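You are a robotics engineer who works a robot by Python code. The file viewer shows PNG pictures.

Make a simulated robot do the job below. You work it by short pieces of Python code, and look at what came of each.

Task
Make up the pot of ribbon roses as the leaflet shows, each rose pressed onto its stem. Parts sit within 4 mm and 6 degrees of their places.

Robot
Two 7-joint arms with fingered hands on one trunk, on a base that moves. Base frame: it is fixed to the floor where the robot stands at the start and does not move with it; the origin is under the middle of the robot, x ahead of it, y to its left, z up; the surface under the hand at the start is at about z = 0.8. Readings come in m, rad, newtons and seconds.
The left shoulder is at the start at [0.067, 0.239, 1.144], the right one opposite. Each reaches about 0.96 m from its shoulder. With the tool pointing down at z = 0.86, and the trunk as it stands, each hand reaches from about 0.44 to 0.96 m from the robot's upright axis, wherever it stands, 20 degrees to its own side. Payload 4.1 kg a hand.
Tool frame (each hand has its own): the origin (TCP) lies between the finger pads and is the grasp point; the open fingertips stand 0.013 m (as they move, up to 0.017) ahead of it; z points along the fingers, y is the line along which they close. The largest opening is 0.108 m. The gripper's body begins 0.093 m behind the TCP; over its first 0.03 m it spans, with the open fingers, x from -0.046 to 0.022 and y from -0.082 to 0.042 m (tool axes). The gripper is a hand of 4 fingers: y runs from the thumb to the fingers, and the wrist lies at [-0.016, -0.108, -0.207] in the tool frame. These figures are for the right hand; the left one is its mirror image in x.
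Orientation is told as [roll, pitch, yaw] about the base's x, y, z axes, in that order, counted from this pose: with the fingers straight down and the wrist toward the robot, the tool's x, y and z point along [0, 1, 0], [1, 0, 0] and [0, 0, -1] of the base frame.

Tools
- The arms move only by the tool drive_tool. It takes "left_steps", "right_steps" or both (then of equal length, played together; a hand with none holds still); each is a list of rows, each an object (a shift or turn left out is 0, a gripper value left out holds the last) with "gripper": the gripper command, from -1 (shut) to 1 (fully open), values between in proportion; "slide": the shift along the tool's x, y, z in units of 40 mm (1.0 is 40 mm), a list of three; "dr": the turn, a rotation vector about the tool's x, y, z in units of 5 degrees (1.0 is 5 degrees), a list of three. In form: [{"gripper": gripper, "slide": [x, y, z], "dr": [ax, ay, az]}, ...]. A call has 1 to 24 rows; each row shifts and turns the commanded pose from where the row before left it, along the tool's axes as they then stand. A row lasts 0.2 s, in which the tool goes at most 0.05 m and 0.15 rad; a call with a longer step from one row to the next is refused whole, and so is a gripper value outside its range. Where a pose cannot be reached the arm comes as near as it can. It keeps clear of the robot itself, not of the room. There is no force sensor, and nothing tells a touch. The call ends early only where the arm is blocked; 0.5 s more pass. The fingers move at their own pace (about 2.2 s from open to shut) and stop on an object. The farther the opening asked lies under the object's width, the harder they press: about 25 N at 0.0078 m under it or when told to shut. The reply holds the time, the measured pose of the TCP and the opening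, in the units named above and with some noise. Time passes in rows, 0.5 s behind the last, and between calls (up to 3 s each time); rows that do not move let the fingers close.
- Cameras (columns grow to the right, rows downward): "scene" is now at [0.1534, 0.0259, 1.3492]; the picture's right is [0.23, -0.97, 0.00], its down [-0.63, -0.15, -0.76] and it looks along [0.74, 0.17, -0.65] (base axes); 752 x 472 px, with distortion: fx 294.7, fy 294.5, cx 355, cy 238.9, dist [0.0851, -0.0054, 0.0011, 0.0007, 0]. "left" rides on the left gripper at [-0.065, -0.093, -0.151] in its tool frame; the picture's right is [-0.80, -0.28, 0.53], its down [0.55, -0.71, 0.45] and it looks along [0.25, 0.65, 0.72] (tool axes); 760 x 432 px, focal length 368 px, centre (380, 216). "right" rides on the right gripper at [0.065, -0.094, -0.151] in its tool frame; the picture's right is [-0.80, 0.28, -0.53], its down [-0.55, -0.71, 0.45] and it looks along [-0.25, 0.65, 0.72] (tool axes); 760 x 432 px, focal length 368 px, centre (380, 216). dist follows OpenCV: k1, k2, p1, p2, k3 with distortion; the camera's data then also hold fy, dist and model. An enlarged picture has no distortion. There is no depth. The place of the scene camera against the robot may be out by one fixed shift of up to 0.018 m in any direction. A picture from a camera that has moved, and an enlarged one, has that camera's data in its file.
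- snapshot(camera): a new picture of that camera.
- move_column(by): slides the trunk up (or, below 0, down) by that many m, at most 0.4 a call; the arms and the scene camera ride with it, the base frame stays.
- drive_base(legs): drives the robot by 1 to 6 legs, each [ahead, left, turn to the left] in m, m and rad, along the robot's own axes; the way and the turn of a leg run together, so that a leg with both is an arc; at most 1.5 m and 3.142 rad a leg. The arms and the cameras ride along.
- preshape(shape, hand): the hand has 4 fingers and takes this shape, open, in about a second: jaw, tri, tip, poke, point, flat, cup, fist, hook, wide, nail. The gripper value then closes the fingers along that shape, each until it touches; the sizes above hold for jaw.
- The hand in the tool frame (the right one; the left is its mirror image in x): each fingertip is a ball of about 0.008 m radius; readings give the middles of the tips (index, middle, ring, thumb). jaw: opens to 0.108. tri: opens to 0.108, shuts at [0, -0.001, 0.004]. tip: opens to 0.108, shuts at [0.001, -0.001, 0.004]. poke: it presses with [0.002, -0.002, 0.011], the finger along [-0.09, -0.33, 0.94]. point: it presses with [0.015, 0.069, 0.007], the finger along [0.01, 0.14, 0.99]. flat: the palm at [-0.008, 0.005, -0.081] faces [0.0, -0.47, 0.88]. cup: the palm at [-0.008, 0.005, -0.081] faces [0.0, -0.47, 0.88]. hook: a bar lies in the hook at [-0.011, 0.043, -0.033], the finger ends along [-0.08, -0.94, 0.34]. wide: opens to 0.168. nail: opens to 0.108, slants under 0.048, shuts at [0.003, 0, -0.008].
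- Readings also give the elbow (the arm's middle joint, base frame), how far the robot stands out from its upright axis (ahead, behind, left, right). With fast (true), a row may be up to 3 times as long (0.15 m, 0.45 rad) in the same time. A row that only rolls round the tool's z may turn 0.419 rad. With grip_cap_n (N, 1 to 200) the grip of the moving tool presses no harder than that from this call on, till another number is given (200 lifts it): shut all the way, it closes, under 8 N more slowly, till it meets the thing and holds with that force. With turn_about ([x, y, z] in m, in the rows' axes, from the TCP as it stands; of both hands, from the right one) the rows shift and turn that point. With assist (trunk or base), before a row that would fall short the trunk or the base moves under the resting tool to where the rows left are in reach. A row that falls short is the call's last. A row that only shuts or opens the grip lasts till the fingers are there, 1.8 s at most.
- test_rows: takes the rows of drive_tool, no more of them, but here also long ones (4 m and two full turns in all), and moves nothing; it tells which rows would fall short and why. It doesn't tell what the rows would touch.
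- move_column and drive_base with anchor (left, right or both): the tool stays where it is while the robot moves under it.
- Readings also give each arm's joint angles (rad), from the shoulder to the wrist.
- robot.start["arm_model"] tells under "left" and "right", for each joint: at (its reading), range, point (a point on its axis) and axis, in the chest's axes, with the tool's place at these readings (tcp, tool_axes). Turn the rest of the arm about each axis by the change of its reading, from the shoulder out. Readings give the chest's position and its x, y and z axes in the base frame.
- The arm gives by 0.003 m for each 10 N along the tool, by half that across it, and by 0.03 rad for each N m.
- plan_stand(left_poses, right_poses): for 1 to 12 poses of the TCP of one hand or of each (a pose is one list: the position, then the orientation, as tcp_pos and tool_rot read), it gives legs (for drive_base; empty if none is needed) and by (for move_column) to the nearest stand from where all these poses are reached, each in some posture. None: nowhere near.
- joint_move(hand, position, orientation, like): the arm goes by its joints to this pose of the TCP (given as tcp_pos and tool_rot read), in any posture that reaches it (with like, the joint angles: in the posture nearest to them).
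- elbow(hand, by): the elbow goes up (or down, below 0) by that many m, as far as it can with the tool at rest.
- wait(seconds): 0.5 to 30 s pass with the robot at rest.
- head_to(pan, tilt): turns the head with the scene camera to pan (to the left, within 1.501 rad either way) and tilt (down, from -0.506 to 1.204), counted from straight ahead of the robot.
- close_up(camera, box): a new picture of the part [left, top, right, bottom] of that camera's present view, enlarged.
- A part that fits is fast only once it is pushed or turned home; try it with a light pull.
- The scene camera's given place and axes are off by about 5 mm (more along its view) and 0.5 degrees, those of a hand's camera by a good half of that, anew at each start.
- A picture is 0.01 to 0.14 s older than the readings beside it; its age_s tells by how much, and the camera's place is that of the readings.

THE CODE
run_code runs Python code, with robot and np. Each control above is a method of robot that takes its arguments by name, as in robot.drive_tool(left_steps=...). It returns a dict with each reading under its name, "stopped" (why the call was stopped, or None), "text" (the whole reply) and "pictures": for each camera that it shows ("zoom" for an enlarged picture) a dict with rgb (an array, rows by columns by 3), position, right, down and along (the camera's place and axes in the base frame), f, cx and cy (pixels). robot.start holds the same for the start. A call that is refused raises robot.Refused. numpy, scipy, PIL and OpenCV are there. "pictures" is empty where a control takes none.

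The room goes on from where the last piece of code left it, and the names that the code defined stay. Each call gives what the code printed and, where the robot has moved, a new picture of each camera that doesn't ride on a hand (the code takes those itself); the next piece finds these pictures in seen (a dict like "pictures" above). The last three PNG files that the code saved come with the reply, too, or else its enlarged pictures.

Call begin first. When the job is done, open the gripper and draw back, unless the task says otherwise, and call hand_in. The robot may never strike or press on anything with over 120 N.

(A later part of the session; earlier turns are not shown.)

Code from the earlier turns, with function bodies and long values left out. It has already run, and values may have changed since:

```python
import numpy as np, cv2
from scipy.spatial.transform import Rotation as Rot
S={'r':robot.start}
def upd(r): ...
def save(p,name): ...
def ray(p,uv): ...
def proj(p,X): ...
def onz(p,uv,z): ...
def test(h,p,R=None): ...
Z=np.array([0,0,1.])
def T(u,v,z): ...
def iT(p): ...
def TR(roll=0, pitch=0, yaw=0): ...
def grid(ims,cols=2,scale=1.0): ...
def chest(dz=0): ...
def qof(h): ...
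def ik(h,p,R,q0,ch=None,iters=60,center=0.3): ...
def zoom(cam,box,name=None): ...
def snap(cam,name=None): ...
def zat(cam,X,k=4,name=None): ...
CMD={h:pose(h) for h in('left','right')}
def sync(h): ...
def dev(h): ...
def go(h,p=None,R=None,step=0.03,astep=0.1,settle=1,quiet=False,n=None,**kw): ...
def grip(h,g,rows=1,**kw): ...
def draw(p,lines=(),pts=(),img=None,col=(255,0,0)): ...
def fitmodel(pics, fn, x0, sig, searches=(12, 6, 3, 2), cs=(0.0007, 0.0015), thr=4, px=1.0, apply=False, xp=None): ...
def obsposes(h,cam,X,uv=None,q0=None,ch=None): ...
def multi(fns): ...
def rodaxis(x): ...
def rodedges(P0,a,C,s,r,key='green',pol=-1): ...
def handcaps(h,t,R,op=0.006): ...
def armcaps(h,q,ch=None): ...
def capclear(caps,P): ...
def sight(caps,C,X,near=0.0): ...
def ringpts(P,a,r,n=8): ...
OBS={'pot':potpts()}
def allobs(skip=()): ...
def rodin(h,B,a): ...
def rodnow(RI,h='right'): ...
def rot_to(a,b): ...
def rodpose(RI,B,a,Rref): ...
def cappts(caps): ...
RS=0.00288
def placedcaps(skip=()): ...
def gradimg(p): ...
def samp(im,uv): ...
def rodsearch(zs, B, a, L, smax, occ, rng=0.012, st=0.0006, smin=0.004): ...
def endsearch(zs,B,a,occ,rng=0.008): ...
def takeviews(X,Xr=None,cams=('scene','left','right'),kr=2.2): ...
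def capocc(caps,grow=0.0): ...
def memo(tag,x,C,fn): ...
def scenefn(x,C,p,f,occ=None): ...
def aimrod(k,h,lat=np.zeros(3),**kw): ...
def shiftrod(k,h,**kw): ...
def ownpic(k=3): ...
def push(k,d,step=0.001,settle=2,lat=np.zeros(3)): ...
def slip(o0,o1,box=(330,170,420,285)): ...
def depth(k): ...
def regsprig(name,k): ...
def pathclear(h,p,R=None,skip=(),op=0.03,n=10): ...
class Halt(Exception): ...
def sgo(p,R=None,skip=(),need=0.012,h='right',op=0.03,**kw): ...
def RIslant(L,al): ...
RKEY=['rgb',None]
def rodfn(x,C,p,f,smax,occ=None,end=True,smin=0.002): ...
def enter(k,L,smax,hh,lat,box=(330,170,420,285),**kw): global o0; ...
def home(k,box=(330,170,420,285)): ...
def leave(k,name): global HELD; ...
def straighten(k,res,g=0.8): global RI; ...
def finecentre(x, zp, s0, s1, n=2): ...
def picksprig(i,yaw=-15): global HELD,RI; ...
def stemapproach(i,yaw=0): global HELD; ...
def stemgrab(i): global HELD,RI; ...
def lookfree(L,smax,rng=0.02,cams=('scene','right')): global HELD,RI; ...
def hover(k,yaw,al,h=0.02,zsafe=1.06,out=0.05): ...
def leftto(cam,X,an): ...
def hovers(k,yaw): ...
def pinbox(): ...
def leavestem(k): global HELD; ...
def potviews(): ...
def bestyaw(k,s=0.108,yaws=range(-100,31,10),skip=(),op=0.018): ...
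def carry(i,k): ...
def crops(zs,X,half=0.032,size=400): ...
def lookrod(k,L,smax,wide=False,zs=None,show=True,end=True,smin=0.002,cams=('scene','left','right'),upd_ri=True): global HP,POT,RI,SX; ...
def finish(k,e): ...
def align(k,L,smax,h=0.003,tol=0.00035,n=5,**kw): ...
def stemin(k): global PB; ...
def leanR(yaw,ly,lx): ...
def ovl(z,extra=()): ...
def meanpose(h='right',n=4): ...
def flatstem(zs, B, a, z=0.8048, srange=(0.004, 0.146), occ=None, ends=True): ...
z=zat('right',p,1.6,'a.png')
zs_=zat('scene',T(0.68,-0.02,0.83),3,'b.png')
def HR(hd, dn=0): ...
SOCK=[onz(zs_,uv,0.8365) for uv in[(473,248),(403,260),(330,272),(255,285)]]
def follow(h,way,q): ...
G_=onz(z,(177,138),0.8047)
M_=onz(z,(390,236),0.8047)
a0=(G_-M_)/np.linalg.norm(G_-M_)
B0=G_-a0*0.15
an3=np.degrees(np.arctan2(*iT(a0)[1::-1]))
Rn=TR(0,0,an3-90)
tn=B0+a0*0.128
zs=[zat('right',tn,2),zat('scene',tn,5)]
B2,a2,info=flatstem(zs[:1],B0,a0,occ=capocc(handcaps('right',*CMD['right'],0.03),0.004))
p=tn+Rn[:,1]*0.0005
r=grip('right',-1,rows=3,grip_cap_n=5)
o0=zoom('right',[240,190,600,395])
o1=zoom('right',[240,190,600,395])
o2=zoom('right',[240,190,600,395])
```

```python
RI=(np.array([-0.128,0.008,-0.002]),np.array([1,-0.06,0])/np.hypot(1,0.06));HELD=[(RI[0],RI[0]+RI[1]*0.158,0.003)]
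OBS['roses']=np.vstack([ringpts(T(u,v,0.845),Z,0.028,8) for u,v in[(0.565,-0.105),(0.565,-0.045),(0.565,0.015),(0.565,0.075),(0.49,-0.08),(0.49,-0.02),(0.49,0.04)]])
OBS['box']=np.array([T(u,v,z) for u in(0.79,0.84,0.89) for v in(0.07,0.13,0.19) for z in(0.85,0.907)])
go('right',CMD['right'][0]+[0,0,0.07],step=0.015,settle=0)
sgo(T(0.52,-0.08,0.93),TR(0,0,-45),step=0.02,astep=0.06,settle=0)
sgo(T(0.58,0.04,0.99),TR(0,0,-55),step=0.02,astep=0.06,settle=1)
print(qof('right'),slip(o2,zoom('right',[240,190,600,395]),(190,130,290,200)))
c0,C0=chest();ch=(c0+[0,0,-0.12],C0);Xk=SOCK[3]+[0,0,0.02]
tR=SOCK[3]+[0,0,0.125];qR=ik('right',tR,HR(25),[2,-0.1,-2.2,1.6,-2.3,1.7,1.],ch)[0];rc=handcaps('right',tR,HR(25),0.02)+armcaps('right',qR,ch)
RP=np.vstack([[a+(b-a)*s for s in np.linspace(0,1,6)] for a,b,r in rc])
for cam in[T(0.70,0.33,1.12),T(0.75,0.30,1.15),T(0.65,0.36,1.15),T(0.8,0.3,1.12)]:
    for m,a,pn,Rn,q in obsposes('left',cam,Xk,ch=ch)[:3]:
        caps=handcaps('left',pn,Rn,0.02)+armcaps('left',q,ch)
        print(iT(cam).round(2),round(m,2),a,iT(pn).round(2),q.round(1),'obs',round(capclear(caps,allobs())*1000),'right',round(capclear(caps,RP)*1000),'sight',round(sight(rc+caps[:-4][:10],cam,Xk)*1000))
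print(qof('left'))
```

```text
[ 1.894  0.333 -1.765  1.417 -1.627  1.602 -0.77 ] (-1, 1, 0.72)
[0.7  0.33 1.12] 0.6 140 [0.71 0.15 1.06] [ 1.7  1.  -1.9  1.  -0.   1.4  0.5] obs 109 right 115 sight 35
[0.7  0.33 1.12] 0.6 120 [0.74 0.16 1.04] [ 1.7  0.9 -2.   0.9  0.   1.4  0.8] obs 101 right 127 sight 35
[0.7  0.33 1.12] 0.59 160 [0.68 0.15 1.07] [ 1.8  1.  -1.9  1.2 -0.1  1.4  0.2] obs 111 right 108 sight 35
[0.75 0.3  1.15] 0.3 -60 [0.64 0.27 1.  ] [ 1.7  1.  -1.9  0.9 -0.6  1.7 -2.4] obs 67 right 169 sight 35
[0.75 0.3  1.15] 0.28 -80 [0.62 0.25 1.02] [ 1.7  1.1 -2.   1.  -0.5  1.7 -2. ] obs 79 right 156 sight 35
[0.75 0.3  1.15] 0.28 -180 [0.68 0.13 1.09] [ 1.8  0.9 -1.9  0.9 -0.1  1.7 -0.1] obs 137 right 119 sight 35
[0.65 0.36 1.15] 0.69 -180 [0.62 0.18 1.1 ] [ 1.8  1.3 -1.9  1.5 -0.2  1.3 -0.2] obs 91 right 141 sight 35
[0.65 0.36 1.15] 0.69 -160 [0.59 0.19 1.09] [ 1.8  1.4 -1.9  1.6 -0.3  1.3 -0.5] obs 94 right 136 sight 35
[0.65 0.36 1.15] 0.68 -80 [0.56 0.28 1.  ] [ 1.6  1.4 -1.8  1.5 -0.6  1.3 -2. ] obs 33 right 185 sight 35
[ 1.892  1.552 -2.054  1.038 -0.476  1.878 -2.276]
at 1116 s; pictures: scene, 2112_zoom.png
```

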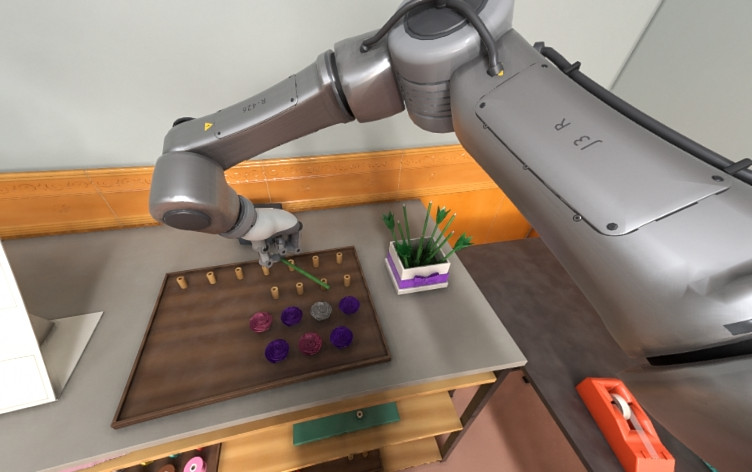

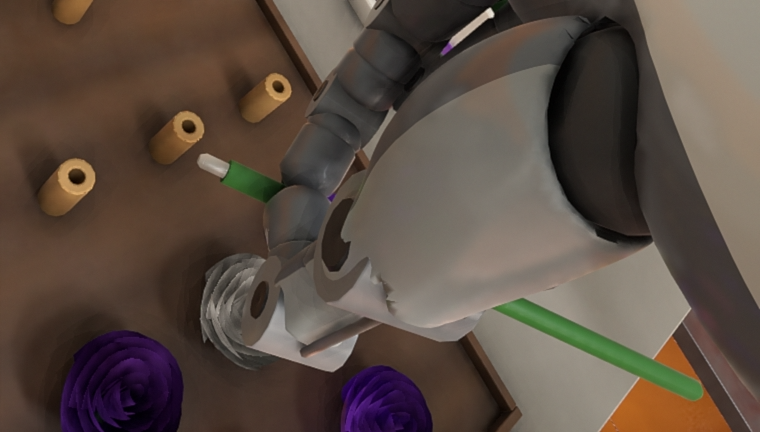

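```python
sgo(T(0.62,0.06,1.0),HR(25,45),step=0.02,astep=0.07,settle=1);print(qof('right'))
r=upd(robot.move_column(by=-0.12,anchor='both'));print(r['stopped'],r['chest position'],dev('right'),dev('left'));sync('right');sync('left')
sgo(SOCK[3]+[0,0,0.16],HR(25,0),step=0.02,astep=0.07,settle=2);print(qof('right'))
pl,Rl=leftto(T(0.70,0.33,1.13),Xk,-80);print(iT(pl),pathclear('left',pl,Rl),test('left',pl,Rl).split('\n')[0])
save(zoom('right',[240,190,600,395]),'a.png')
```

```text
dev right [ 1.9  2.9 -0.6] [-0.  0.  3.]
[ 1.916  0.305 -1.824  1.698 -2.115  1.541  0.161]
None [0.0003, 0.0045, 1.1424] (array([ 2.3102,  2.5474, -0.2   ]), array([-0.5937,  1.2658,  4.464 ])) (array([-1.2362, -0.0433,  1.6   ]), array([ 0.255 ,  0.1352, -1.9574]))
[ 1.977  0.105 -2.025  1.742 -2.52   1.855  0.904]
[0.5885 0.2602 0.9939] 0.01759583277137064 every row is in reach
at 1124 s; pictures: scene, a.png
```

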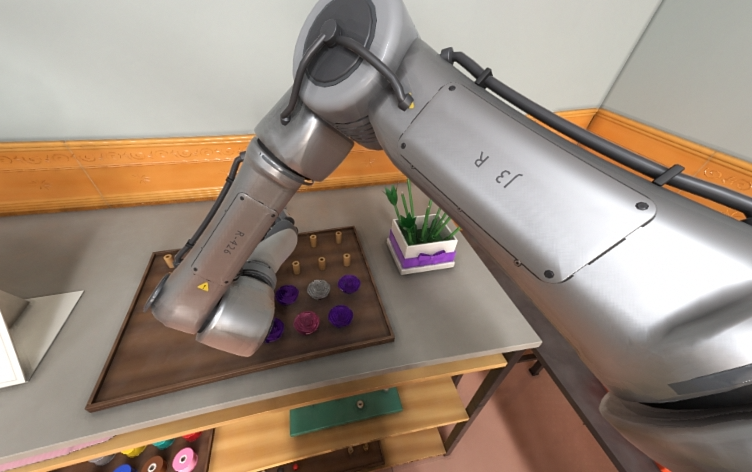

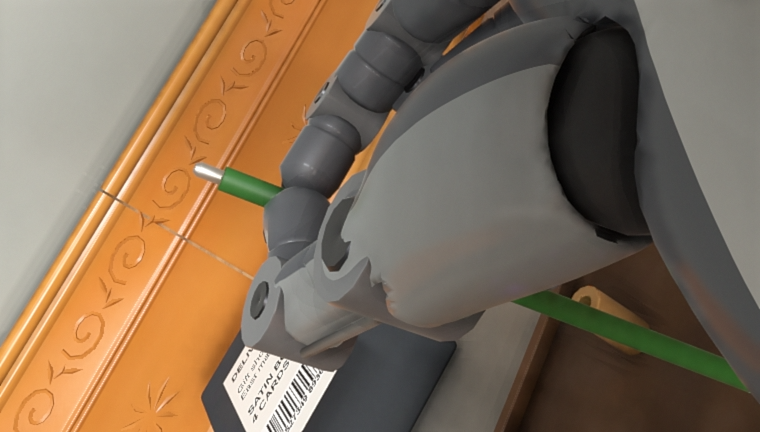

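```python
for cam,an in[(T(0.72,0.30,1.14),-100),(T(0.72,0.30,1.14),-130),(T(0.74,0.29,1.13),-80),(T(0.70,0.31,1.14),-120)]:
    pl,Rl=leftto(cam,Xk+[0,0,0.03],an);q,e,m=ik('left',pl,Rl,qof('left'));caps=handcaps('left',pl,Rl,0.02)+armcaps('left',q)
    rc=handcaps('right',*CMD['right'])+armcaps('right',qof('right'));RP=np.vstack([[a+(b-a)*s for s in np.linspace(0,1,6)] for a,b,r in rc])
    print(iT(pl).round(3),round(m,2),round(pathclear('left',pl,Rl),3),round(capclear(caps,allobs()),3),round(capclear(caps,RP),3),test('left',pl,Rl).split('\n')[0])
print(iT(CMD['left'][0]),capclear(handcaps('left',*CMD['left'])+armcaps('left',qof('left')),allobs()))
snap('right','a.png');
```

```text
[0.589 0.215 1.033] 0.46 0.052 0.086 0.121 every row is in reach
[0.599 0.176 1.064] 0.45 0.085 0.118 0.097 every row is in reach
[0.607 0.233 1.008] 0.39 0.025 0.067 0.13 every row is in reach
[0.581 0.194 1.05 ] 0.54 0.076 0.105 0.107 every row is in reach
[0.5195 0.4547 1.2697] 0.17225182647242662
at 1124 s; pictures: scene, a.png
```

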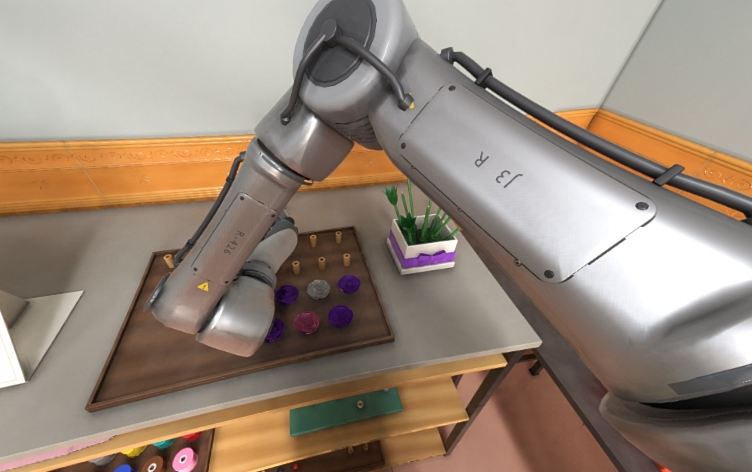

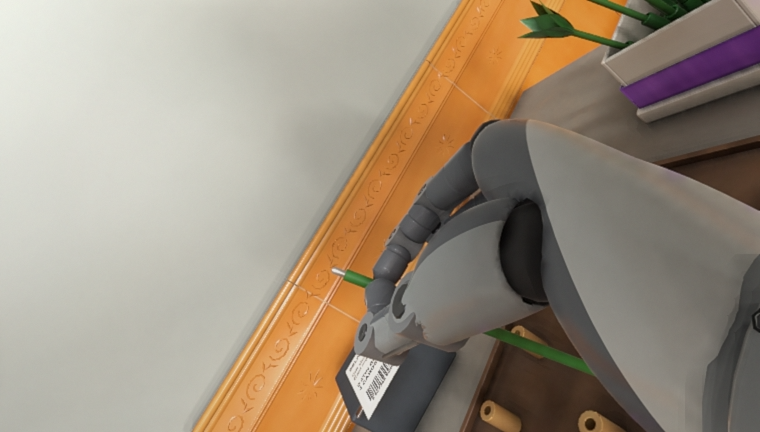

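```python
pl,Rl=leftto(T(0.72,0.30,1.14),Xk+[0,0,0.04],-100)
sgo(pl+T(0,0.04,0.12),Rl,h='left',need=0.03,settle=0);sgo(pl,h='left',need=0.03,settle=3)
zl=zat('left',Xk+[0,0,0.06],2.2,'a.png');zr=zoom('right',[300,220,680,432],'b.png');snap('left','c.png');
```

```text
dev left [ 2.1  0.4 -2.1] [ 1. -3.  1.]
at 1129 s; pictures: scene, a.png, b.png, c.png
```

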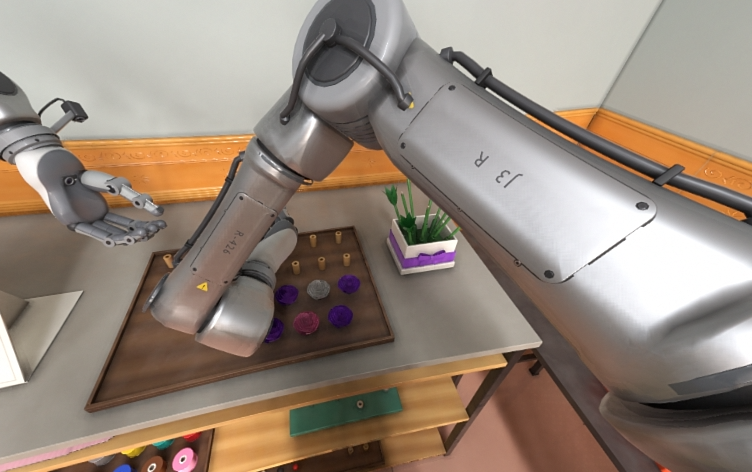

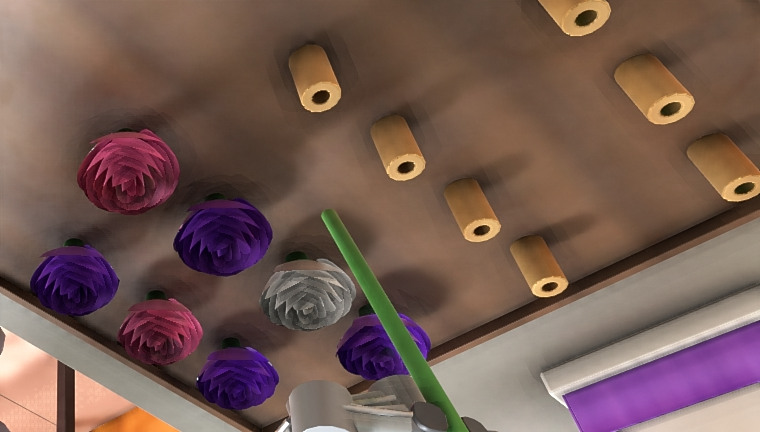

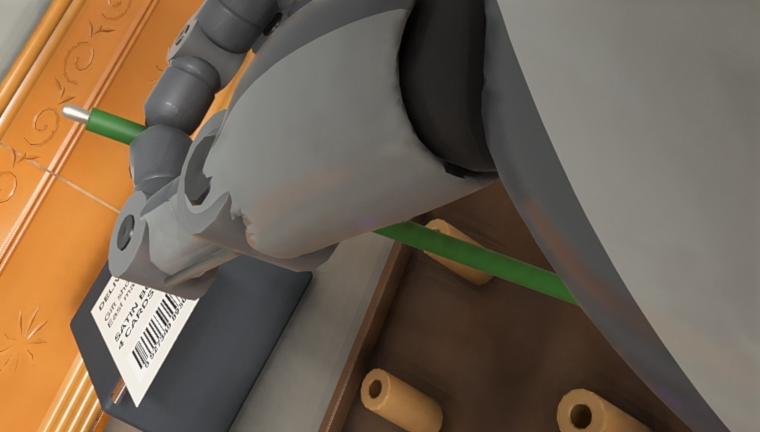

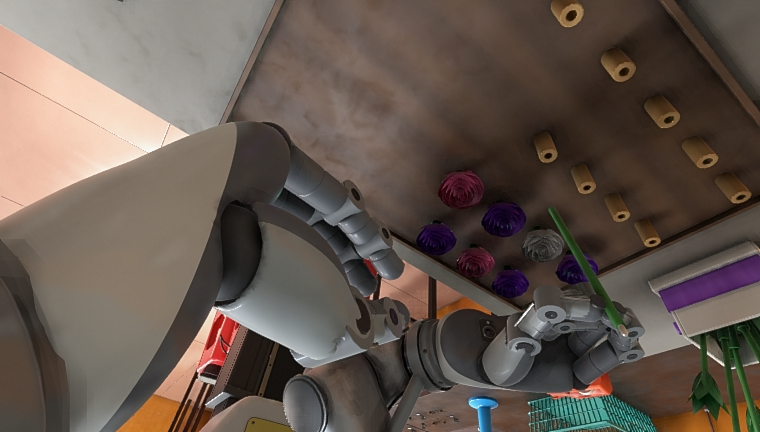

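```python
def planeof(p,a,b):
    o,d1=ray(p,a);o,d2=ray(p,b);n=np.cross(d1,d2);return o,n/np.linalg.norm(n)
oL,nL=planeof(zl,(328,213),(455,420));oR,nR=planeof(zr,(90,121),(575,287))
a=np.cross(nL,nR);a*=np.sign(a[2])/np.linalg.norm(a)
o,d=ray(zl,(327,210));B=o+d*((oR-o)@nR)/(d@nR);print(iT(B),iT(a),np.degrees(np.arccos(abs(nL@nR))))
RI=rodin('right',B,a);print(RI)
# socket grid: x=(u,v of front-left socket, yaw, ztop)
print([iT(onz(zs_,uv,0.8365)).round(4) for uv in[(450,181),(378,191),(304,202),(227,214),(149,226),(68,238)]])
print([iT(onz(zl,uv,0.8365)).round(4) for uv in[(321,97),(406,167),(482,229),(550,286),(586,17),(670,109),(743,188)]])
import inspect; print(RKEY,RS)
```

```text
[0.6113 0.0491 0.8698] [0.2077 0.1912 0.9593] 80.2710955249022
(array([-0.1267,  0.0127, -0.0386]), array([ 0.9593, -0.0855,  0.2691]))
[array([ 0.729 , -0.0975,  0.8365]), array([ 0.729 , -0.0318,  0.8365]), array([0.728 , 0.034 , 0.8365]), array([0.7264, 0.1005, 0.8365]), array([0.725 , 0.166 , 0.8365]), array([0.7241, 0.232 , 0.8365])]
[array([0.6356, 0.0753, 0.8365]), array([0.6366, 0.0153, 0.8365]), array([ 0.6378, -0.0445,  0.8365]), array([ 0.6385, -0.105 ,  0.8365]), array([0.7218, 0.0328, 0.8365]), array([ 0.7223, -0.0337,  0.8365]), array([ 0.7231, -0.0995,  0.8365])]
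['rgb', None] 0.00288
at 1129 s; pictures: none, as the robot has not moved
```

```python
def sockpos(x):
    c,s=np.cos(x[2]),np.sin(x[2]);L=[(0,-0.06*i) for i in range(4)]+[(x[4],x[5]+0.066*i) for i in range(7)]
    return np.array([T(x[0]+c*a-s*b,x[1]+s*a+c*b,x[3]) for a,b in L])
th=np.linspace(0,2*np.pi,12,endpoint=False);CD=np.c_[np.cos(th),np.sin(th),0*th];CT=np.c_[-np.sin(th),np.cos(th),0*th]
def sockfn(x,C,p,f,occ=None,ro=0.008,ri=0.0035):
    P=sockpos(x);n=len(P);D=np.tile(CD,(n,1));Tn=np.tile(CT,(n,1));Q=np.repeat(P,len(CD),0)
    vi=np.ones(len(Q),bool);vo=np.einsum('ij,ij->i',D,C-Q)<0
    E=[[Q+D*x[6],Tn,D,vi,'lum',1],[Q+D*x[7],Tn,D,vo,'lum',-1]]
    if f and occ:
        for e in E: e[3]=e[3]&~occ(C,e[0])
    return E
SK=np.array([0.638,0.076,0.018,0.8385,0.085,-0.175,0.0035,0.008])
Rv=rot_to(CMD['right'][1]@RI[1],Z)@CMD['right'][1];pv=sockpos(SK)[0]+[0,0,0.03]-Rv@RI[0];HELD=[(RI[0],RI[0]+RI[1]*0.158,0.003)]
sgo(pv,Rv,need=0.005,step=0.008,astep=0.03,settle=4);print(qof('right'))
zl=zat('left',Xk+[0,0,0.04],2.2);zr=zoom('right',[300,220,680,432]);zsn=zat('scene',T(0.68,-0.03,0.84),4)
B,a=rodnow(RI)
for z,n in zip((zl,zr,zsn),'abc'): save(draw(z,[[B,B+a*0.15]],sockpos(SK)),n+'.png')
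```

```text
dev right [-2.8 -2.2  0.2] [-1.  4. -8.]
[ 1.972 -0.023 -2.136  1.632 -2.522  1.934  1.213]
at 1133 s; pictures: scene, a.png, b.png, c.png
```

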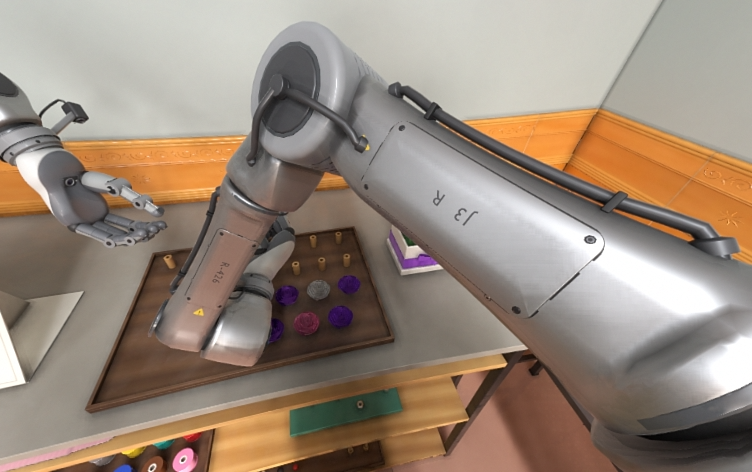

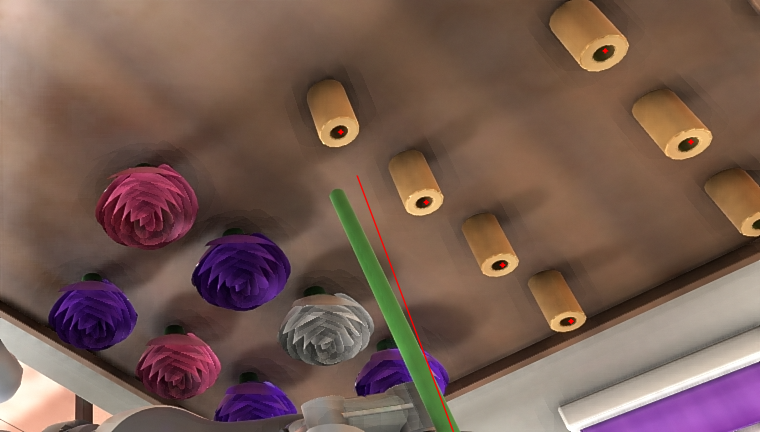

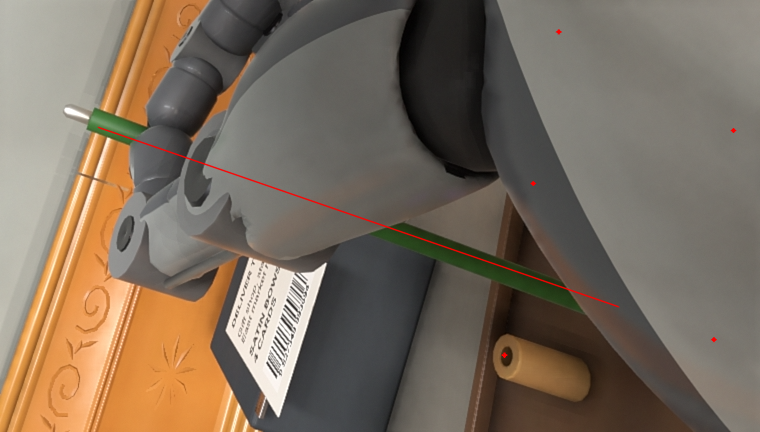

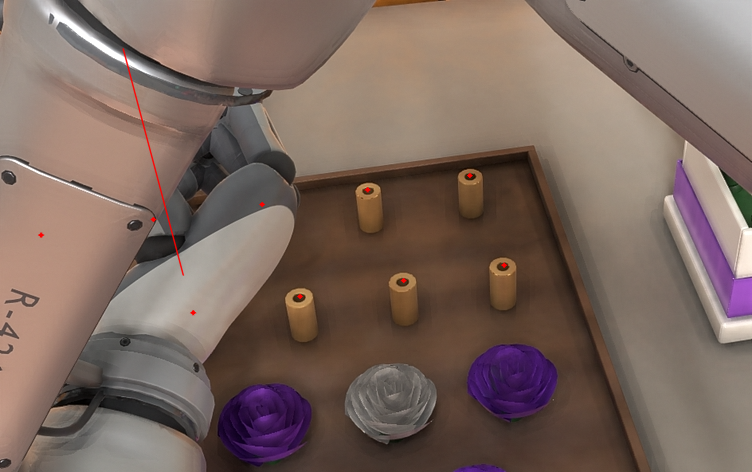

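```python
def rcaps(): return handcaps('right',*CMD['right'],0.0)+armcaps('right',qof('right'))
def rodonly(x,C,p,f,occ,s0=0.004,s1=0.148):
    B,a=rodaxis(x);e=rodedges(B,a,C,np.linspace(s0,s1,40),RS,'green',-1);E=[e]
    w=(C-B)/np.linalg.norm(C-B);m=np.cross(a,w);m/=np.linalg.norm(m);n=np.cross(w,m);n*=-np.sign(n@a)
    t_=np.radians(np.linspace(-50,50,7));d=np.outer(np.cos(t_),n)+np.outer(np.sin(t_),m)
    E.append([B+a*RS+d*RS,np.cross(w,d),d,np.ones(7,bool),'green',-1])
    if f:
        for e in E: e[3]=e[3]&~occ(C,e[0])
    return E
def greenline(z,B,a,occ,s=np.linspace(0.004,0.145,30),w=60):
    # centre of the green stripe near the predicted line -> plane
    P=B+np.outer(s,a);P=P[~occ(z['position'],P)];uv=proj(z,P);t=uv[-1]-uv[0];t/=np.linalg.norm(t);n=np.array([-t[1],t[0]])
    im=z['rgb'].astype(np.float32);g=(im[...,1]-np.maximum(im[...,0],im[...,2]))/(im.sum(2)/3+10);o=np.arange(-w,w+1.);pts=[]
    for u in uv:
        v=samp(g,u+o[:,None]*n);k=v>0.22
        if k.sum()>=6 and k.sum()<40 and not k[0] and not k[-1] and np.ptp(o[k])<k.sum()+3 and (0<u[0]<760 and 0<u[1]<432): pts.append(u+o[k].mean()*n)
    pts=np.array(pts);vx,vy,x0,y0=cv2.fitLine(pts.astype(np.float32),cv2.DIST_HUBER,0,.01,.01).ravel()
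    return planeof(z,(x0-100*vx,y0-100*vy),(x0+100*vx,y0+100*vy)),len(pts)
def looksock(show=True,end=True,s0=0.004):
    global SK,RI
    B,a=rodnow(RI);Xk=sockpos(SK)[0]
    zs=[zat('left',Xk+[0,0,0.04],2.4),zoom('right',[300,220,680,432]),zat('scene',T(0.68,-0.03,0.84),4)]
    for z in zs: z['cs']=(0.0015,0.003)
    oc=capocc(rcaps(),0.002);oc2=capocc(rcaps()+[(B,B+a*0.15,0.005)],0.002)
    SK,info=fitmodel(zs,multi(lambda x,C,p,f:sockfn(x,C,p,f,oc2)),SK,[.003,.003,.01,.001,.002,.002,.0003,.0003],searches=(10,4),apply=True)
    (oL,nL),n1=greenline(zs[0],B,a,oc);(oR,nR),n2=greenline(zs[1],B,a,capocc([]))
    a2=np.cross(nL,nR);a2*=np.sign(a2[2])/np.linalg.norm(a2);P=B+a*0.128
    P=np.linalg.solve(np.array([nL,nR,a2]),[nL@oL,nR@oR,a2@P]);B=P-a2*0.128
    if end:
        im=zs[0]['rgb'].astype(np.float32);g=(im[...,1]-np.maximum(im[...,0],im[...,2]))/(im.sum(2)/3+10)
        ss=np.arange(0.02,-0.015,-0.0002);v=samp(g,proj(zs[0],B+np.outer(ss,a2)));k=np.argmax(v<0.15);w=(zs[0]['position']-B);w/=np.linalg.norm(w)
        B=B+a2*(ss[k]+RS/np.sqrt(1-(w@a2)**2)-RS)
    Xk=sockpos(SK)[0];RI=rodin('right',B,a2);h=B[2]-Xk[2];lat=B-Xk-[0,0,h]
    print('h %.1f lat %s tilt %s RI %s %s'%(h*1000,(iT(lat)[:2]*1000).round(2),np.degrees(iT(a2)[:2]).round(2),(RI[0]*1000).round(1),RI[1].round(3)),n1,n2,[(i[1],i[2]) for i in info],(SK*1000).round(1))
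    if show: save(grid([draw(z,[[B,B+a2*0.15]],sockpos(SK)) for z in zs[:2]],2,0.8),'a.png')
    return h,lat,B,a2
looksock();upd(robot.wait(seconds=3));looksock();
```

```text
Traceback (most recent call last):
  File "code183", line 37, in <module>
    looksock();upd(robot.wait(seconds=3));looksock();
    ~~~~~~~~^^
  File "code183", line 26, in looksock
    (oL,nL),n1=greenline(zs[0],B,a,oc);(oR,nR),n2=greenline(zs[1],B,a,capocc([]))
               ~~~~~~~~~^^^^^^^^^^^^^^
  File "code183", line 16, in greenline
    if k.sum()>=6 and k.sum()<40 and not k[0] and not k[-1] and np.ptp(o[k])<k.sum()+3 and (0<u[0]<760 and 0<u[1]<432): pts.append(u+o[k].mean()*n)
                                                                       ~^^^
IndexError: too many indices for array: array is 1-dimensional, but 2 were indexed
at 1133 s; pictures: 2145_zoom.png, 2146_zoom.png, 2147_zoom.png
```

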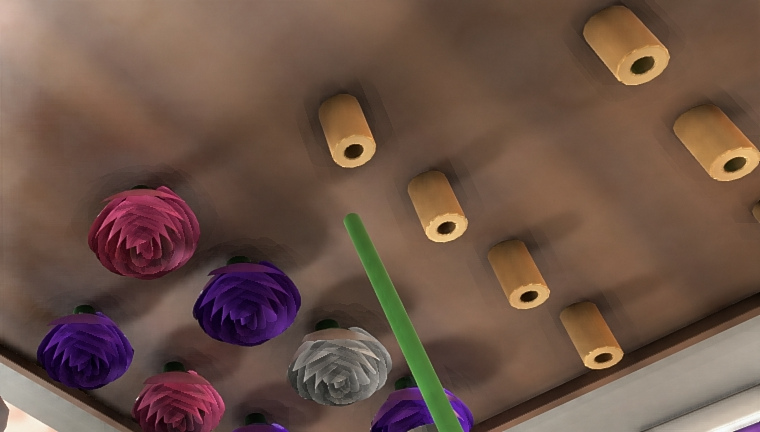

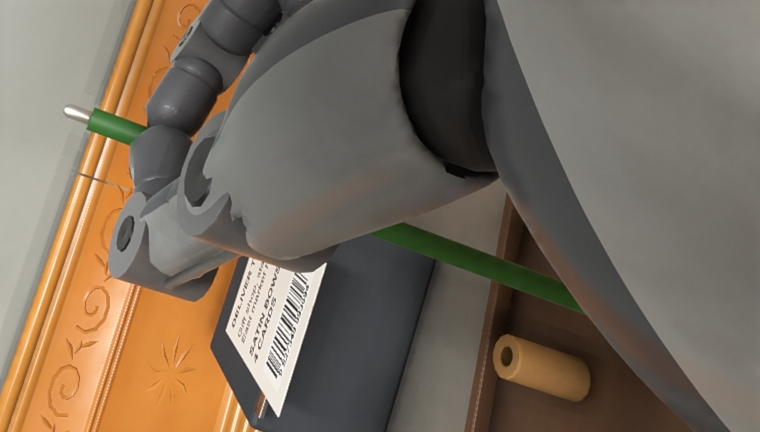

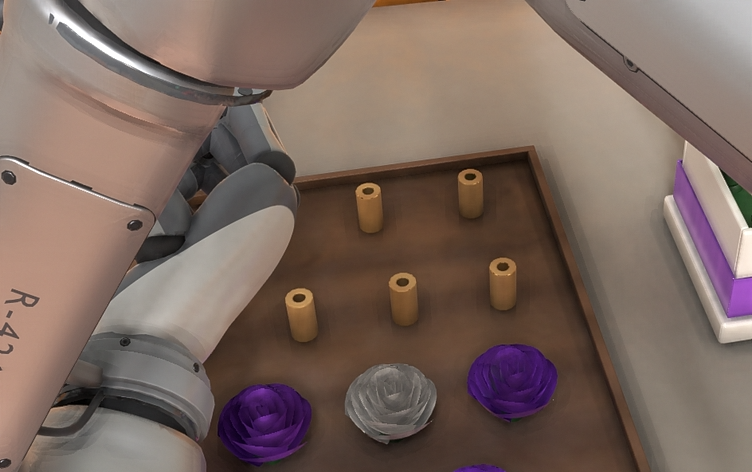

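```python
from scipy.ndimage import map_coordinates
_samp=samp
def samp1(g,u): return map_coordinates(g,[u[:,1]-0.5,u[:,0]-0.5],order=1,mode='nearest')
for f in(greenline,looksock): exec(inspect.getsource(f).replace('samp(','samp1('),globals())
looksock();upd(robot.wait(seconds=3));looksock();
```

```text
h 35.1 lat [-8.22  2.96] tilt [ 3.54 -1.69] RI [-121.2    6.1  -43.6] [ 0.95  -0.032  0.311] 20 14 [(198, 106), (36, 0), (98, 63)] [ 637.8   75.9   15.7  837.9   85.  -175.9    3.4    7.8]
h 35.1 lat [-12.14  -0.61] tilt [ 5.39 -0.15] RI [-119.9    7.6  -48.5] [ 0.936 -0.042  0.349] 20 13 [(198, 106), (36, 0), (99, 63)] [ 637.8   76.    15.7  837.7   85.  -175.9    3.5    7.8]
at 1136 s; pictures: scene, a.png
```

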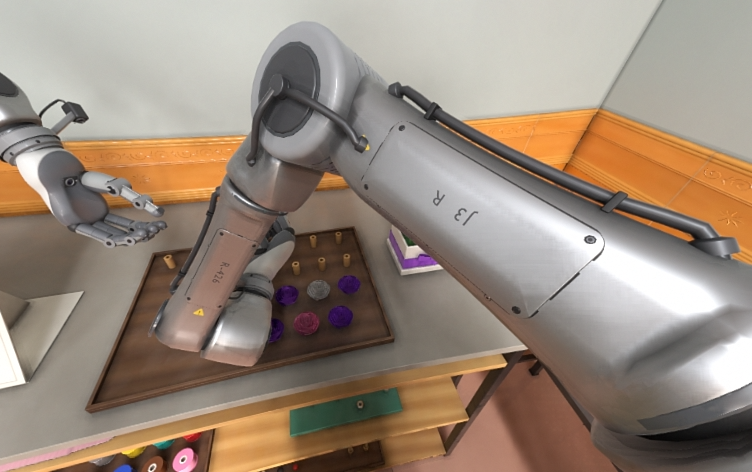

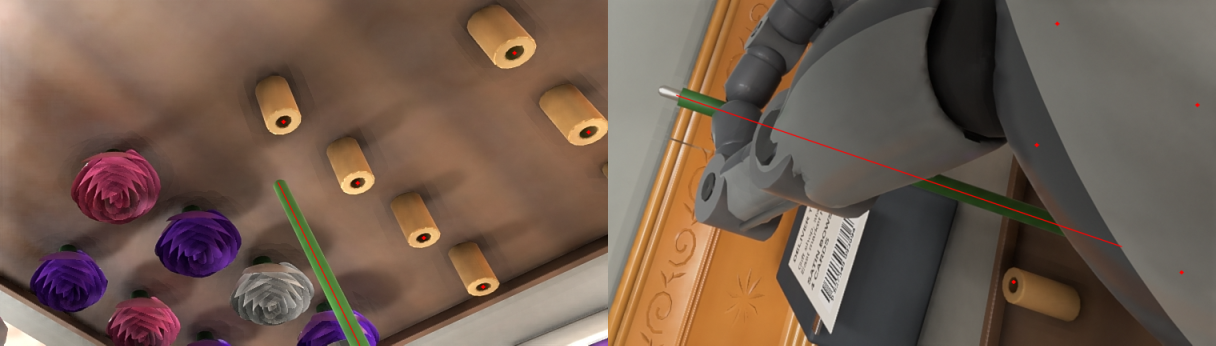

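```python
from matplotlib.path import Path as MPath
```

```text
Traceback (most recent call last):
  File "code185", line 1, in <module>
    from matplotlib.path import Path as MPath
ModuleNotFoundError: No module named 'matplotlib'
at 1136 s; pictures: none, as the robot has not moved
```

```python
POLY=np.array([(335,275),(400,245),(492,195),(715,428),(320,428)],np.float32)
def polyocc(z): return lambda C,P:np.array([cv2.pointPolygonTest(POLY,(float(u),float(v)),False)<0 for u,v in proj(z,P).reshape(-1,2)])
def looksock(show=True,end=True,fit=True):
    global SK,RI
    B,a=rodnow(RI);Xk=sockpos(SK)[0]
    zs=[zat('left',Xk+[0,0,0.04],2.4),zoom('right',[300,220,680,432])]
    for z in zs: z['cs']=(0.0015,0.003)
    oc=capocc(rcaps(),0.002);oc2=capocc(rcaps()+[(B,B+a*0.15,0.005)],0.002);oc3=capocc([(B,B+a*0.15,0.005)],0.002);po=polyocc(zs[1])
    _,info=fitmodel(zs,multi(lambda x,C,p,f:sockfn(x,C,p,f,oc2 if p is zs[0] else (lambda C,P:oc3(C,P)|po(C,P)))),SK,[1e-5]*8,searches=(12,4),apply=True)
    (oL,nL),n1=greenline(zs[0],B,a,oc);(oR,nR),n2=greenline(zs[1],B,a,capocc([]))
    a2=np.cross(nL,nR);a2*=np.sign(a2[2])/np.linalg.norm(a2);P=B+a*0.128
    P=np.linalg.solve(np.array([nL,nR,a2]),[nL@oL,nR@oR,a2@P]);B=P-a2*0.128
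    if end:
        im=zs[0]['rgb'].astype(np.float32);g=(im[...,1]-np.maximum(im[...,0],im[...,2]))/(im.sum(2)/3+10)
        ss=np.arange(0.02,-0.015,-0.0002);v=samp1(g,proj(zs[0],B+np.outer(ss,a2)));k=np.argmax(v<0.15);w=(zs[0]['position']-B);w/=np.linalg.norm(w)
        B=B+a2*(ss[k]+RS/np.sqrt(1-(w@a2)**2)-RS)
    RI=rodin('right',B,a2);Cb=B+a2*RS;h=Cb[2]-RS-Xk[2];lat=Cb-Xk;lat[2]=0
    print('t %.1f h %.1f lat %s tilt %s RI %s %s'%(S['r']['time'],h*1000,(iT(lat)[:2]*1000).round(2),np.degrees(iT(a2)[:2]).round(1),(RI[0]*1000).round(1),RI[1].round(3)),n1,n2,[(i[1],i[2]) for i in info])
    S['im']=grid([draw(z,[[B+a2*0.02,B+a2*0.15]],list(sockpos(SK))+[Cb]) for z in zs[:2]],2,0.8)
    if show: save(S['im'],'a.png')
    return h,lat,B,a2
def tipto(h,R=None,lat=np.zeros(3),**kw):
    R=CMD['right'][1] if R is None else R;kw.setdefault('settle',2);kw.setdefault('step',0.008);kw.setdefault('astep',0.06)
    return go('right',sockpos(SK)[0]+[0,0,h+RS]+lat-R@(RI[0]+RI[1]*RS),R,quiet=True,**kw)
looksock(False)
tipto(0.012,HR(25,3));looksock(False)
for i in range(3): upd(robot.wait(seconds=0.6));looksock()
print(qof('right'))
```

```text
t 1136.3 h 33.8 lat [-12.36  -1.78] tilt [ 5.4 -0.2] RI [-120.8    8.5  -49.8] [ 0.936 -0.042  0.349] 19 12 [(198, 106), (18, 18)]
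t 1138.8 h 12.0 lat [-0.79 -0.78] tilt [19.9 12. ] RI [-120.8    8.9  -50.8] [ 0.934 -0.044  0.354] 20 12 [(136, 44), (18, 18)]
t 1139.4 h 12.0 lat [-0.57 -0.51] tilt [19.8 11.9] RI [-120.8    8.7  -50.5] [ 0.935 -0.042  0.352] 20 12 [(140, 48), (18, 18)]
t 1140.0 h 12.0 lat [-0.61 -0.53] tilt [19.8 11.9] RI [-120.8    8.7  -50.6] [ 0.935 -0.041  0.353] 20 12 [(140, 48), (18, 18)]
t 1140.6 h 12.2 lat [-0.49 -1.55] tilt [19.7 12.4] RI [-120.6    9.7  -50.9] [ 0.934 -0.05   0.354] 20 11 [(140, 48), (18, 18)]
[ 1.986 -0.002 -2.117  1.513 -2.44   1.651  0.871]
at 1141 s; pictures: scene, a.png
```

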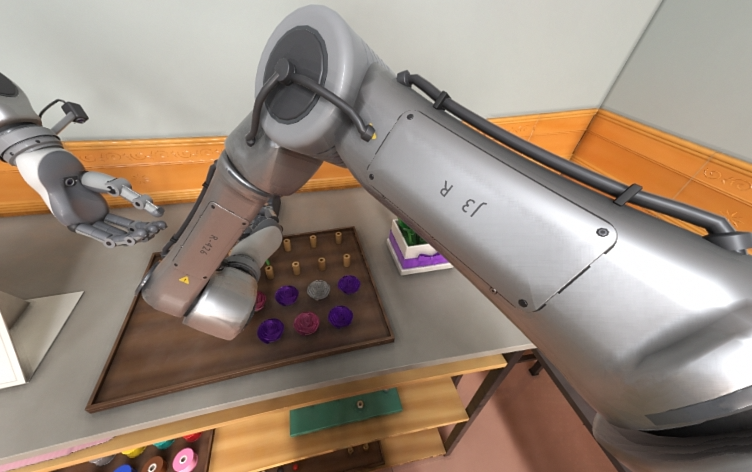

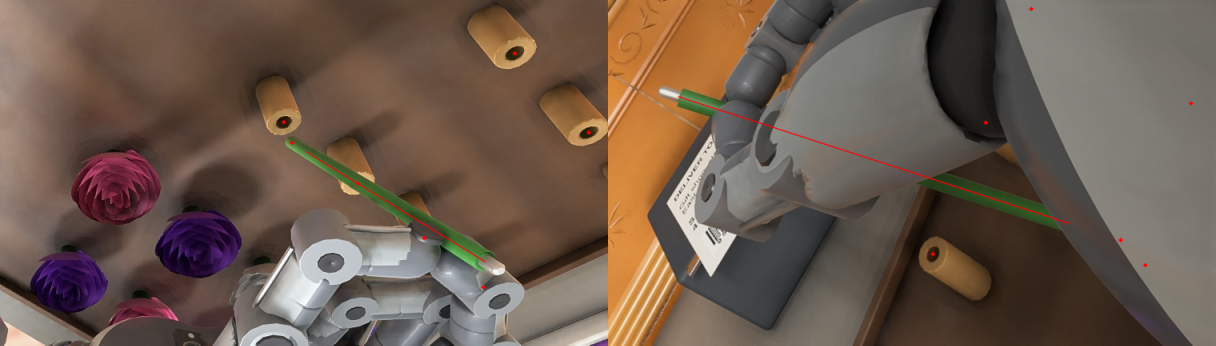

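```python
tipto(0.0015);h,lat,B,a=looksock()
Xk=sockpos(SK)[0];z=zat('scene',Xk+[0,0,0.01],6);save(draw(z,[[B+a*0.02,B+a*0.1]],list(sockpos(SK))+[B+a*RS]),'b.png');save(zat('left',Xk+[0,0,0.005],6),'c.png')
```

```text
t 1141.9 h 1.1 lat [-0.32  0.39] tilt [19.8 12.1] RI [-121.     9.2  -51. ] [ 0.934 -0.045  0.355] 19 12 [(127, 35), (18, 18)]
at 1142 s; pictures: scene, a.png, b.png, c.png
```

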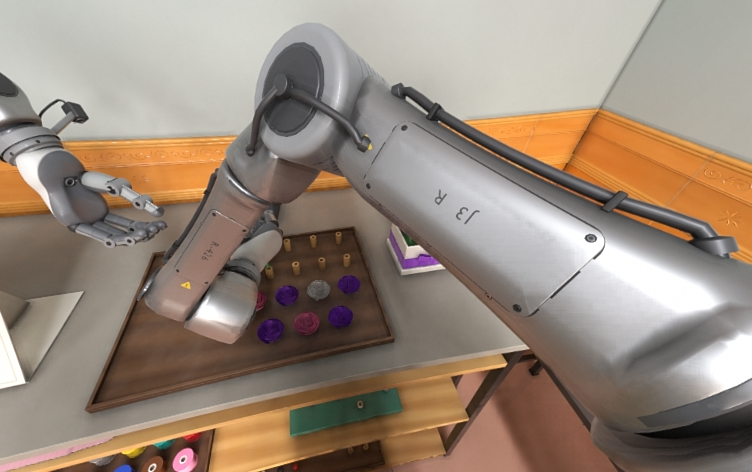

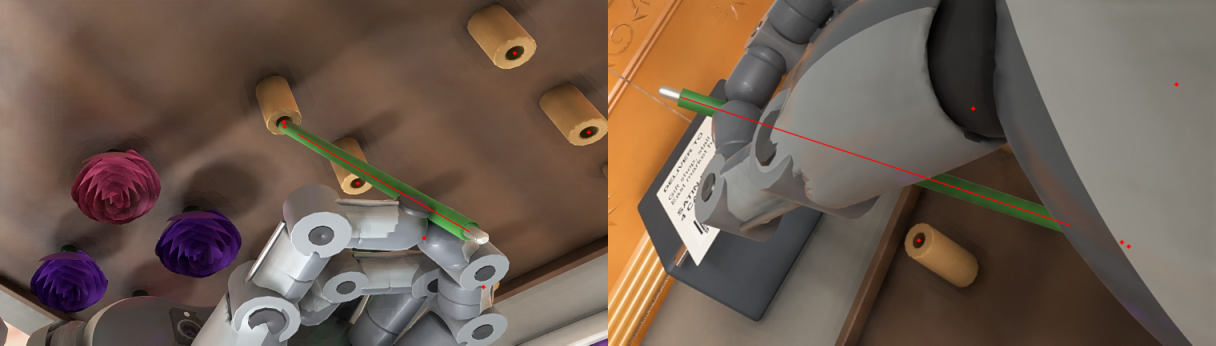

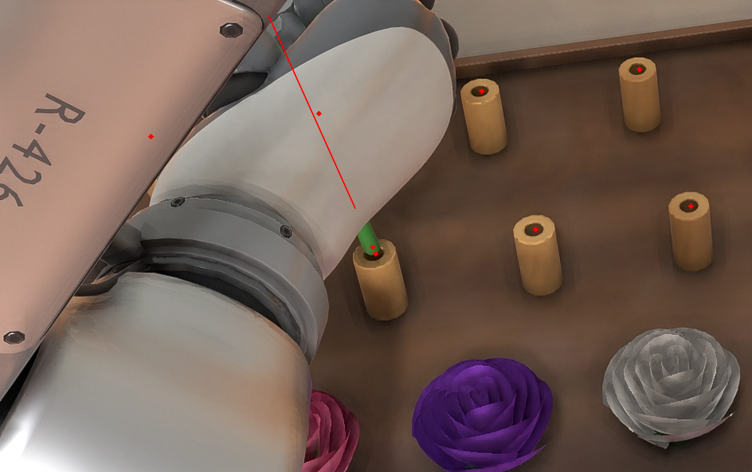

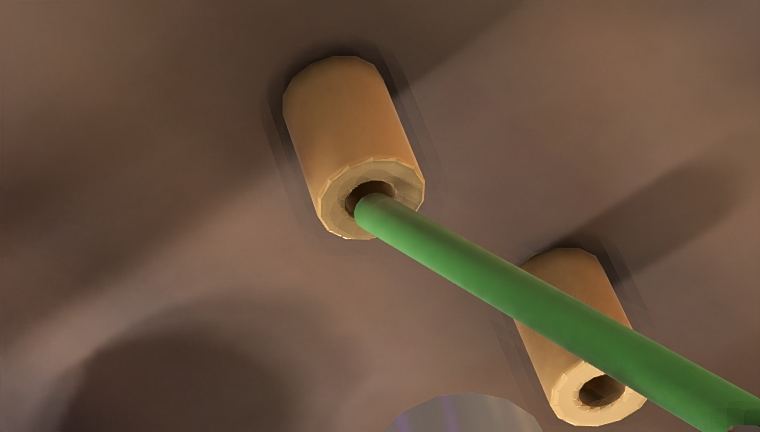

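```python
tipto(-0.0043,step=0.002);h,lat,B,a=looksock(False,end=False);c1=zat('left',Xk+[0,0,0.005],6)['rgb']
sP=(0.003-RI[0][0])/RI[1][0];Ph=RI[0]+RI[1]*sP;a_0=a.copy();th0=np.degrees(np.arccos(a[2]));hd_=a*[1,1,0]/np.linalg.norm(a[:2]);print(sP,Ph,th0)
Rfin=rot_to(HR(25,0)@np.array([0.999,-0.045,0]),Z)@HR(25,0);Rini=CMD['right'][1]
def erect(thd,d,**kw):
    global RI
    f=1-thd/th0;R=Rini@Rot.from_rotvec(Rot.from_matrix(Rini.T@Rfin).as_rotvec()*f).as_matrix()
    aw=hd_*np.sin(np.radians(thd))+Z*np.cos(np.radians(thd));Cc=Xk-[0,0,d];P=Cc+aw*(sP-RS)
    go('right',P-R@Ph,R,step=0.004,astep=0.02,quiet=True,**kw);RI=rodin('right',Cc-aw*RS,aw)
if np.linalg.norm(lat)<0.002:
    erect(20,0.002,settle=0);erect(17,0.0027,settle=2);looksock(False,end=False)
    c2=zat('left',Xk+[0,0,0.005],6)['rgb'];save(grid([c1,c2],2,0.8),'b.png');save(S['im'],'a.png')
```

```text
t 1143.4 h -4.0 lat [-0.68 -0.21] tilt [20.4 12. ] RI [-120.7    9.1  -51.7] [ 0.931 -0.039  0.362] 19 11 [(128, 36), (18, 18)]
0.13282842631513295 [ 0.003   0.0039 -0.0037] 24.340340285382194
t 1145.8 h -5.3 lat [-0.87 -0.14] tilt [14.7  8.7] RI [-125.1    9.1  -38.5] [ 0.964 -0.042  0.261] 21 15 [(138, 46), (18, 18)]
at 1146 s; pictures: scene, b.png, a.png
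```

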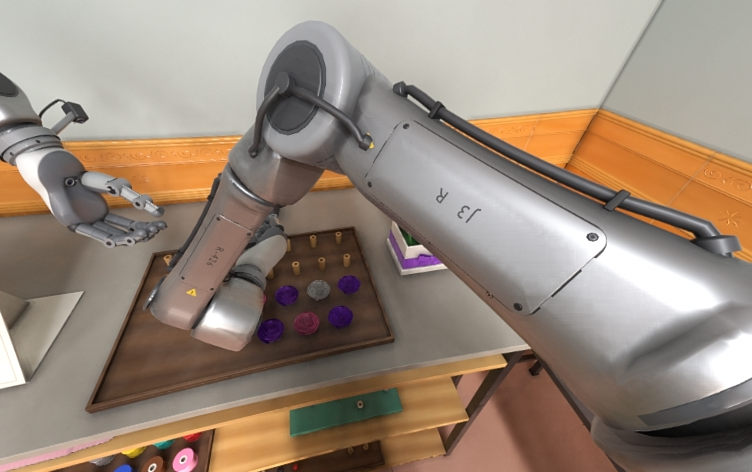

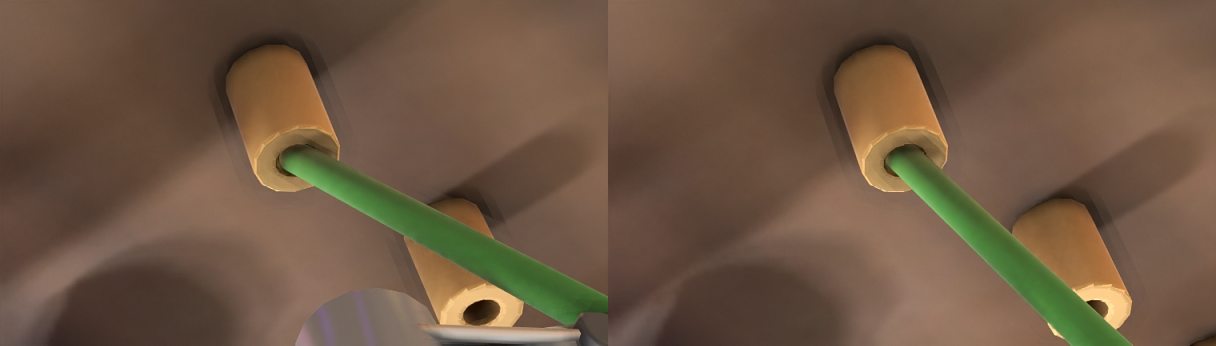

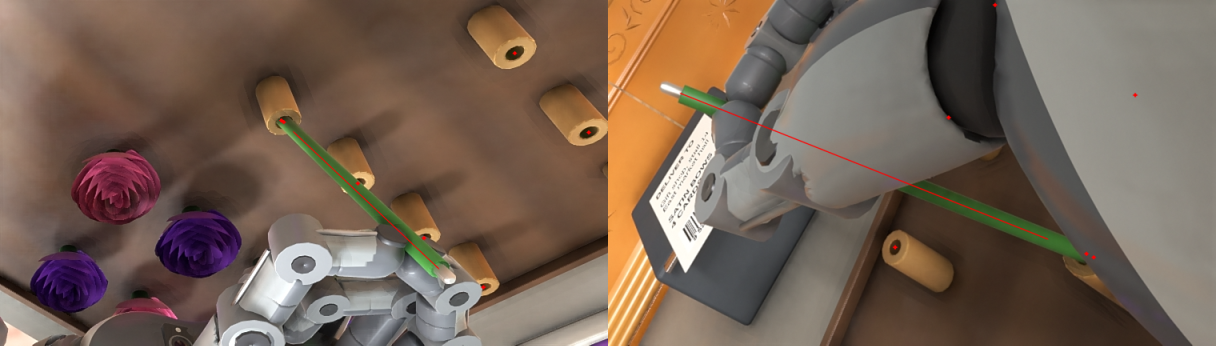

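```python
erect(12,0.004,settle=0);erect(8,0.006,settle=2);h,lat,B,a=looksock(False,end=False);c1=zat('left',Xk+[0,0,0.005],6)['rgb']
if np.linalg.norm(lat)<0.0025:
    erect(4,0.009,settle=0);erect(1,0.013,settle=2);looksock(False,end=False)
    c2=zat('left',Xk+[0,0,0.005],6)['rgb'];save(grid([c1,c2],2,0.8),'b.png');save(S['im'],'a.png')
print(qof('right'),capclear(rcaps(),allobs()),min(min(a_[2],b_[2])-r_ for a_,b_,r_ in rcaps()))
```

```text
t 1148.4 h -8.8 lat [-0.68 -0.26] tilt [6.7 4.1] RI [-128.6    9.6  -20.5] [ 0.992 -0.046  0.12 ] 22 16 [(171, 79), (7, 7)]
t 1150.8 h -15.9 lat [-0.99 -0.37] tilt [0.9 0.7] RI [-129.7    9.8   -6.7] [ 0.999 -0.047  0.016] 21 14 [(182, 90), (2, 2)]
[ 1.96  -0.007 -2.124  1.648 -2.449  1.782  1.03 ] 0.04855849261148075 0.8907366399398292
at 1151 s; pictures: scene, b.png, a.png
```

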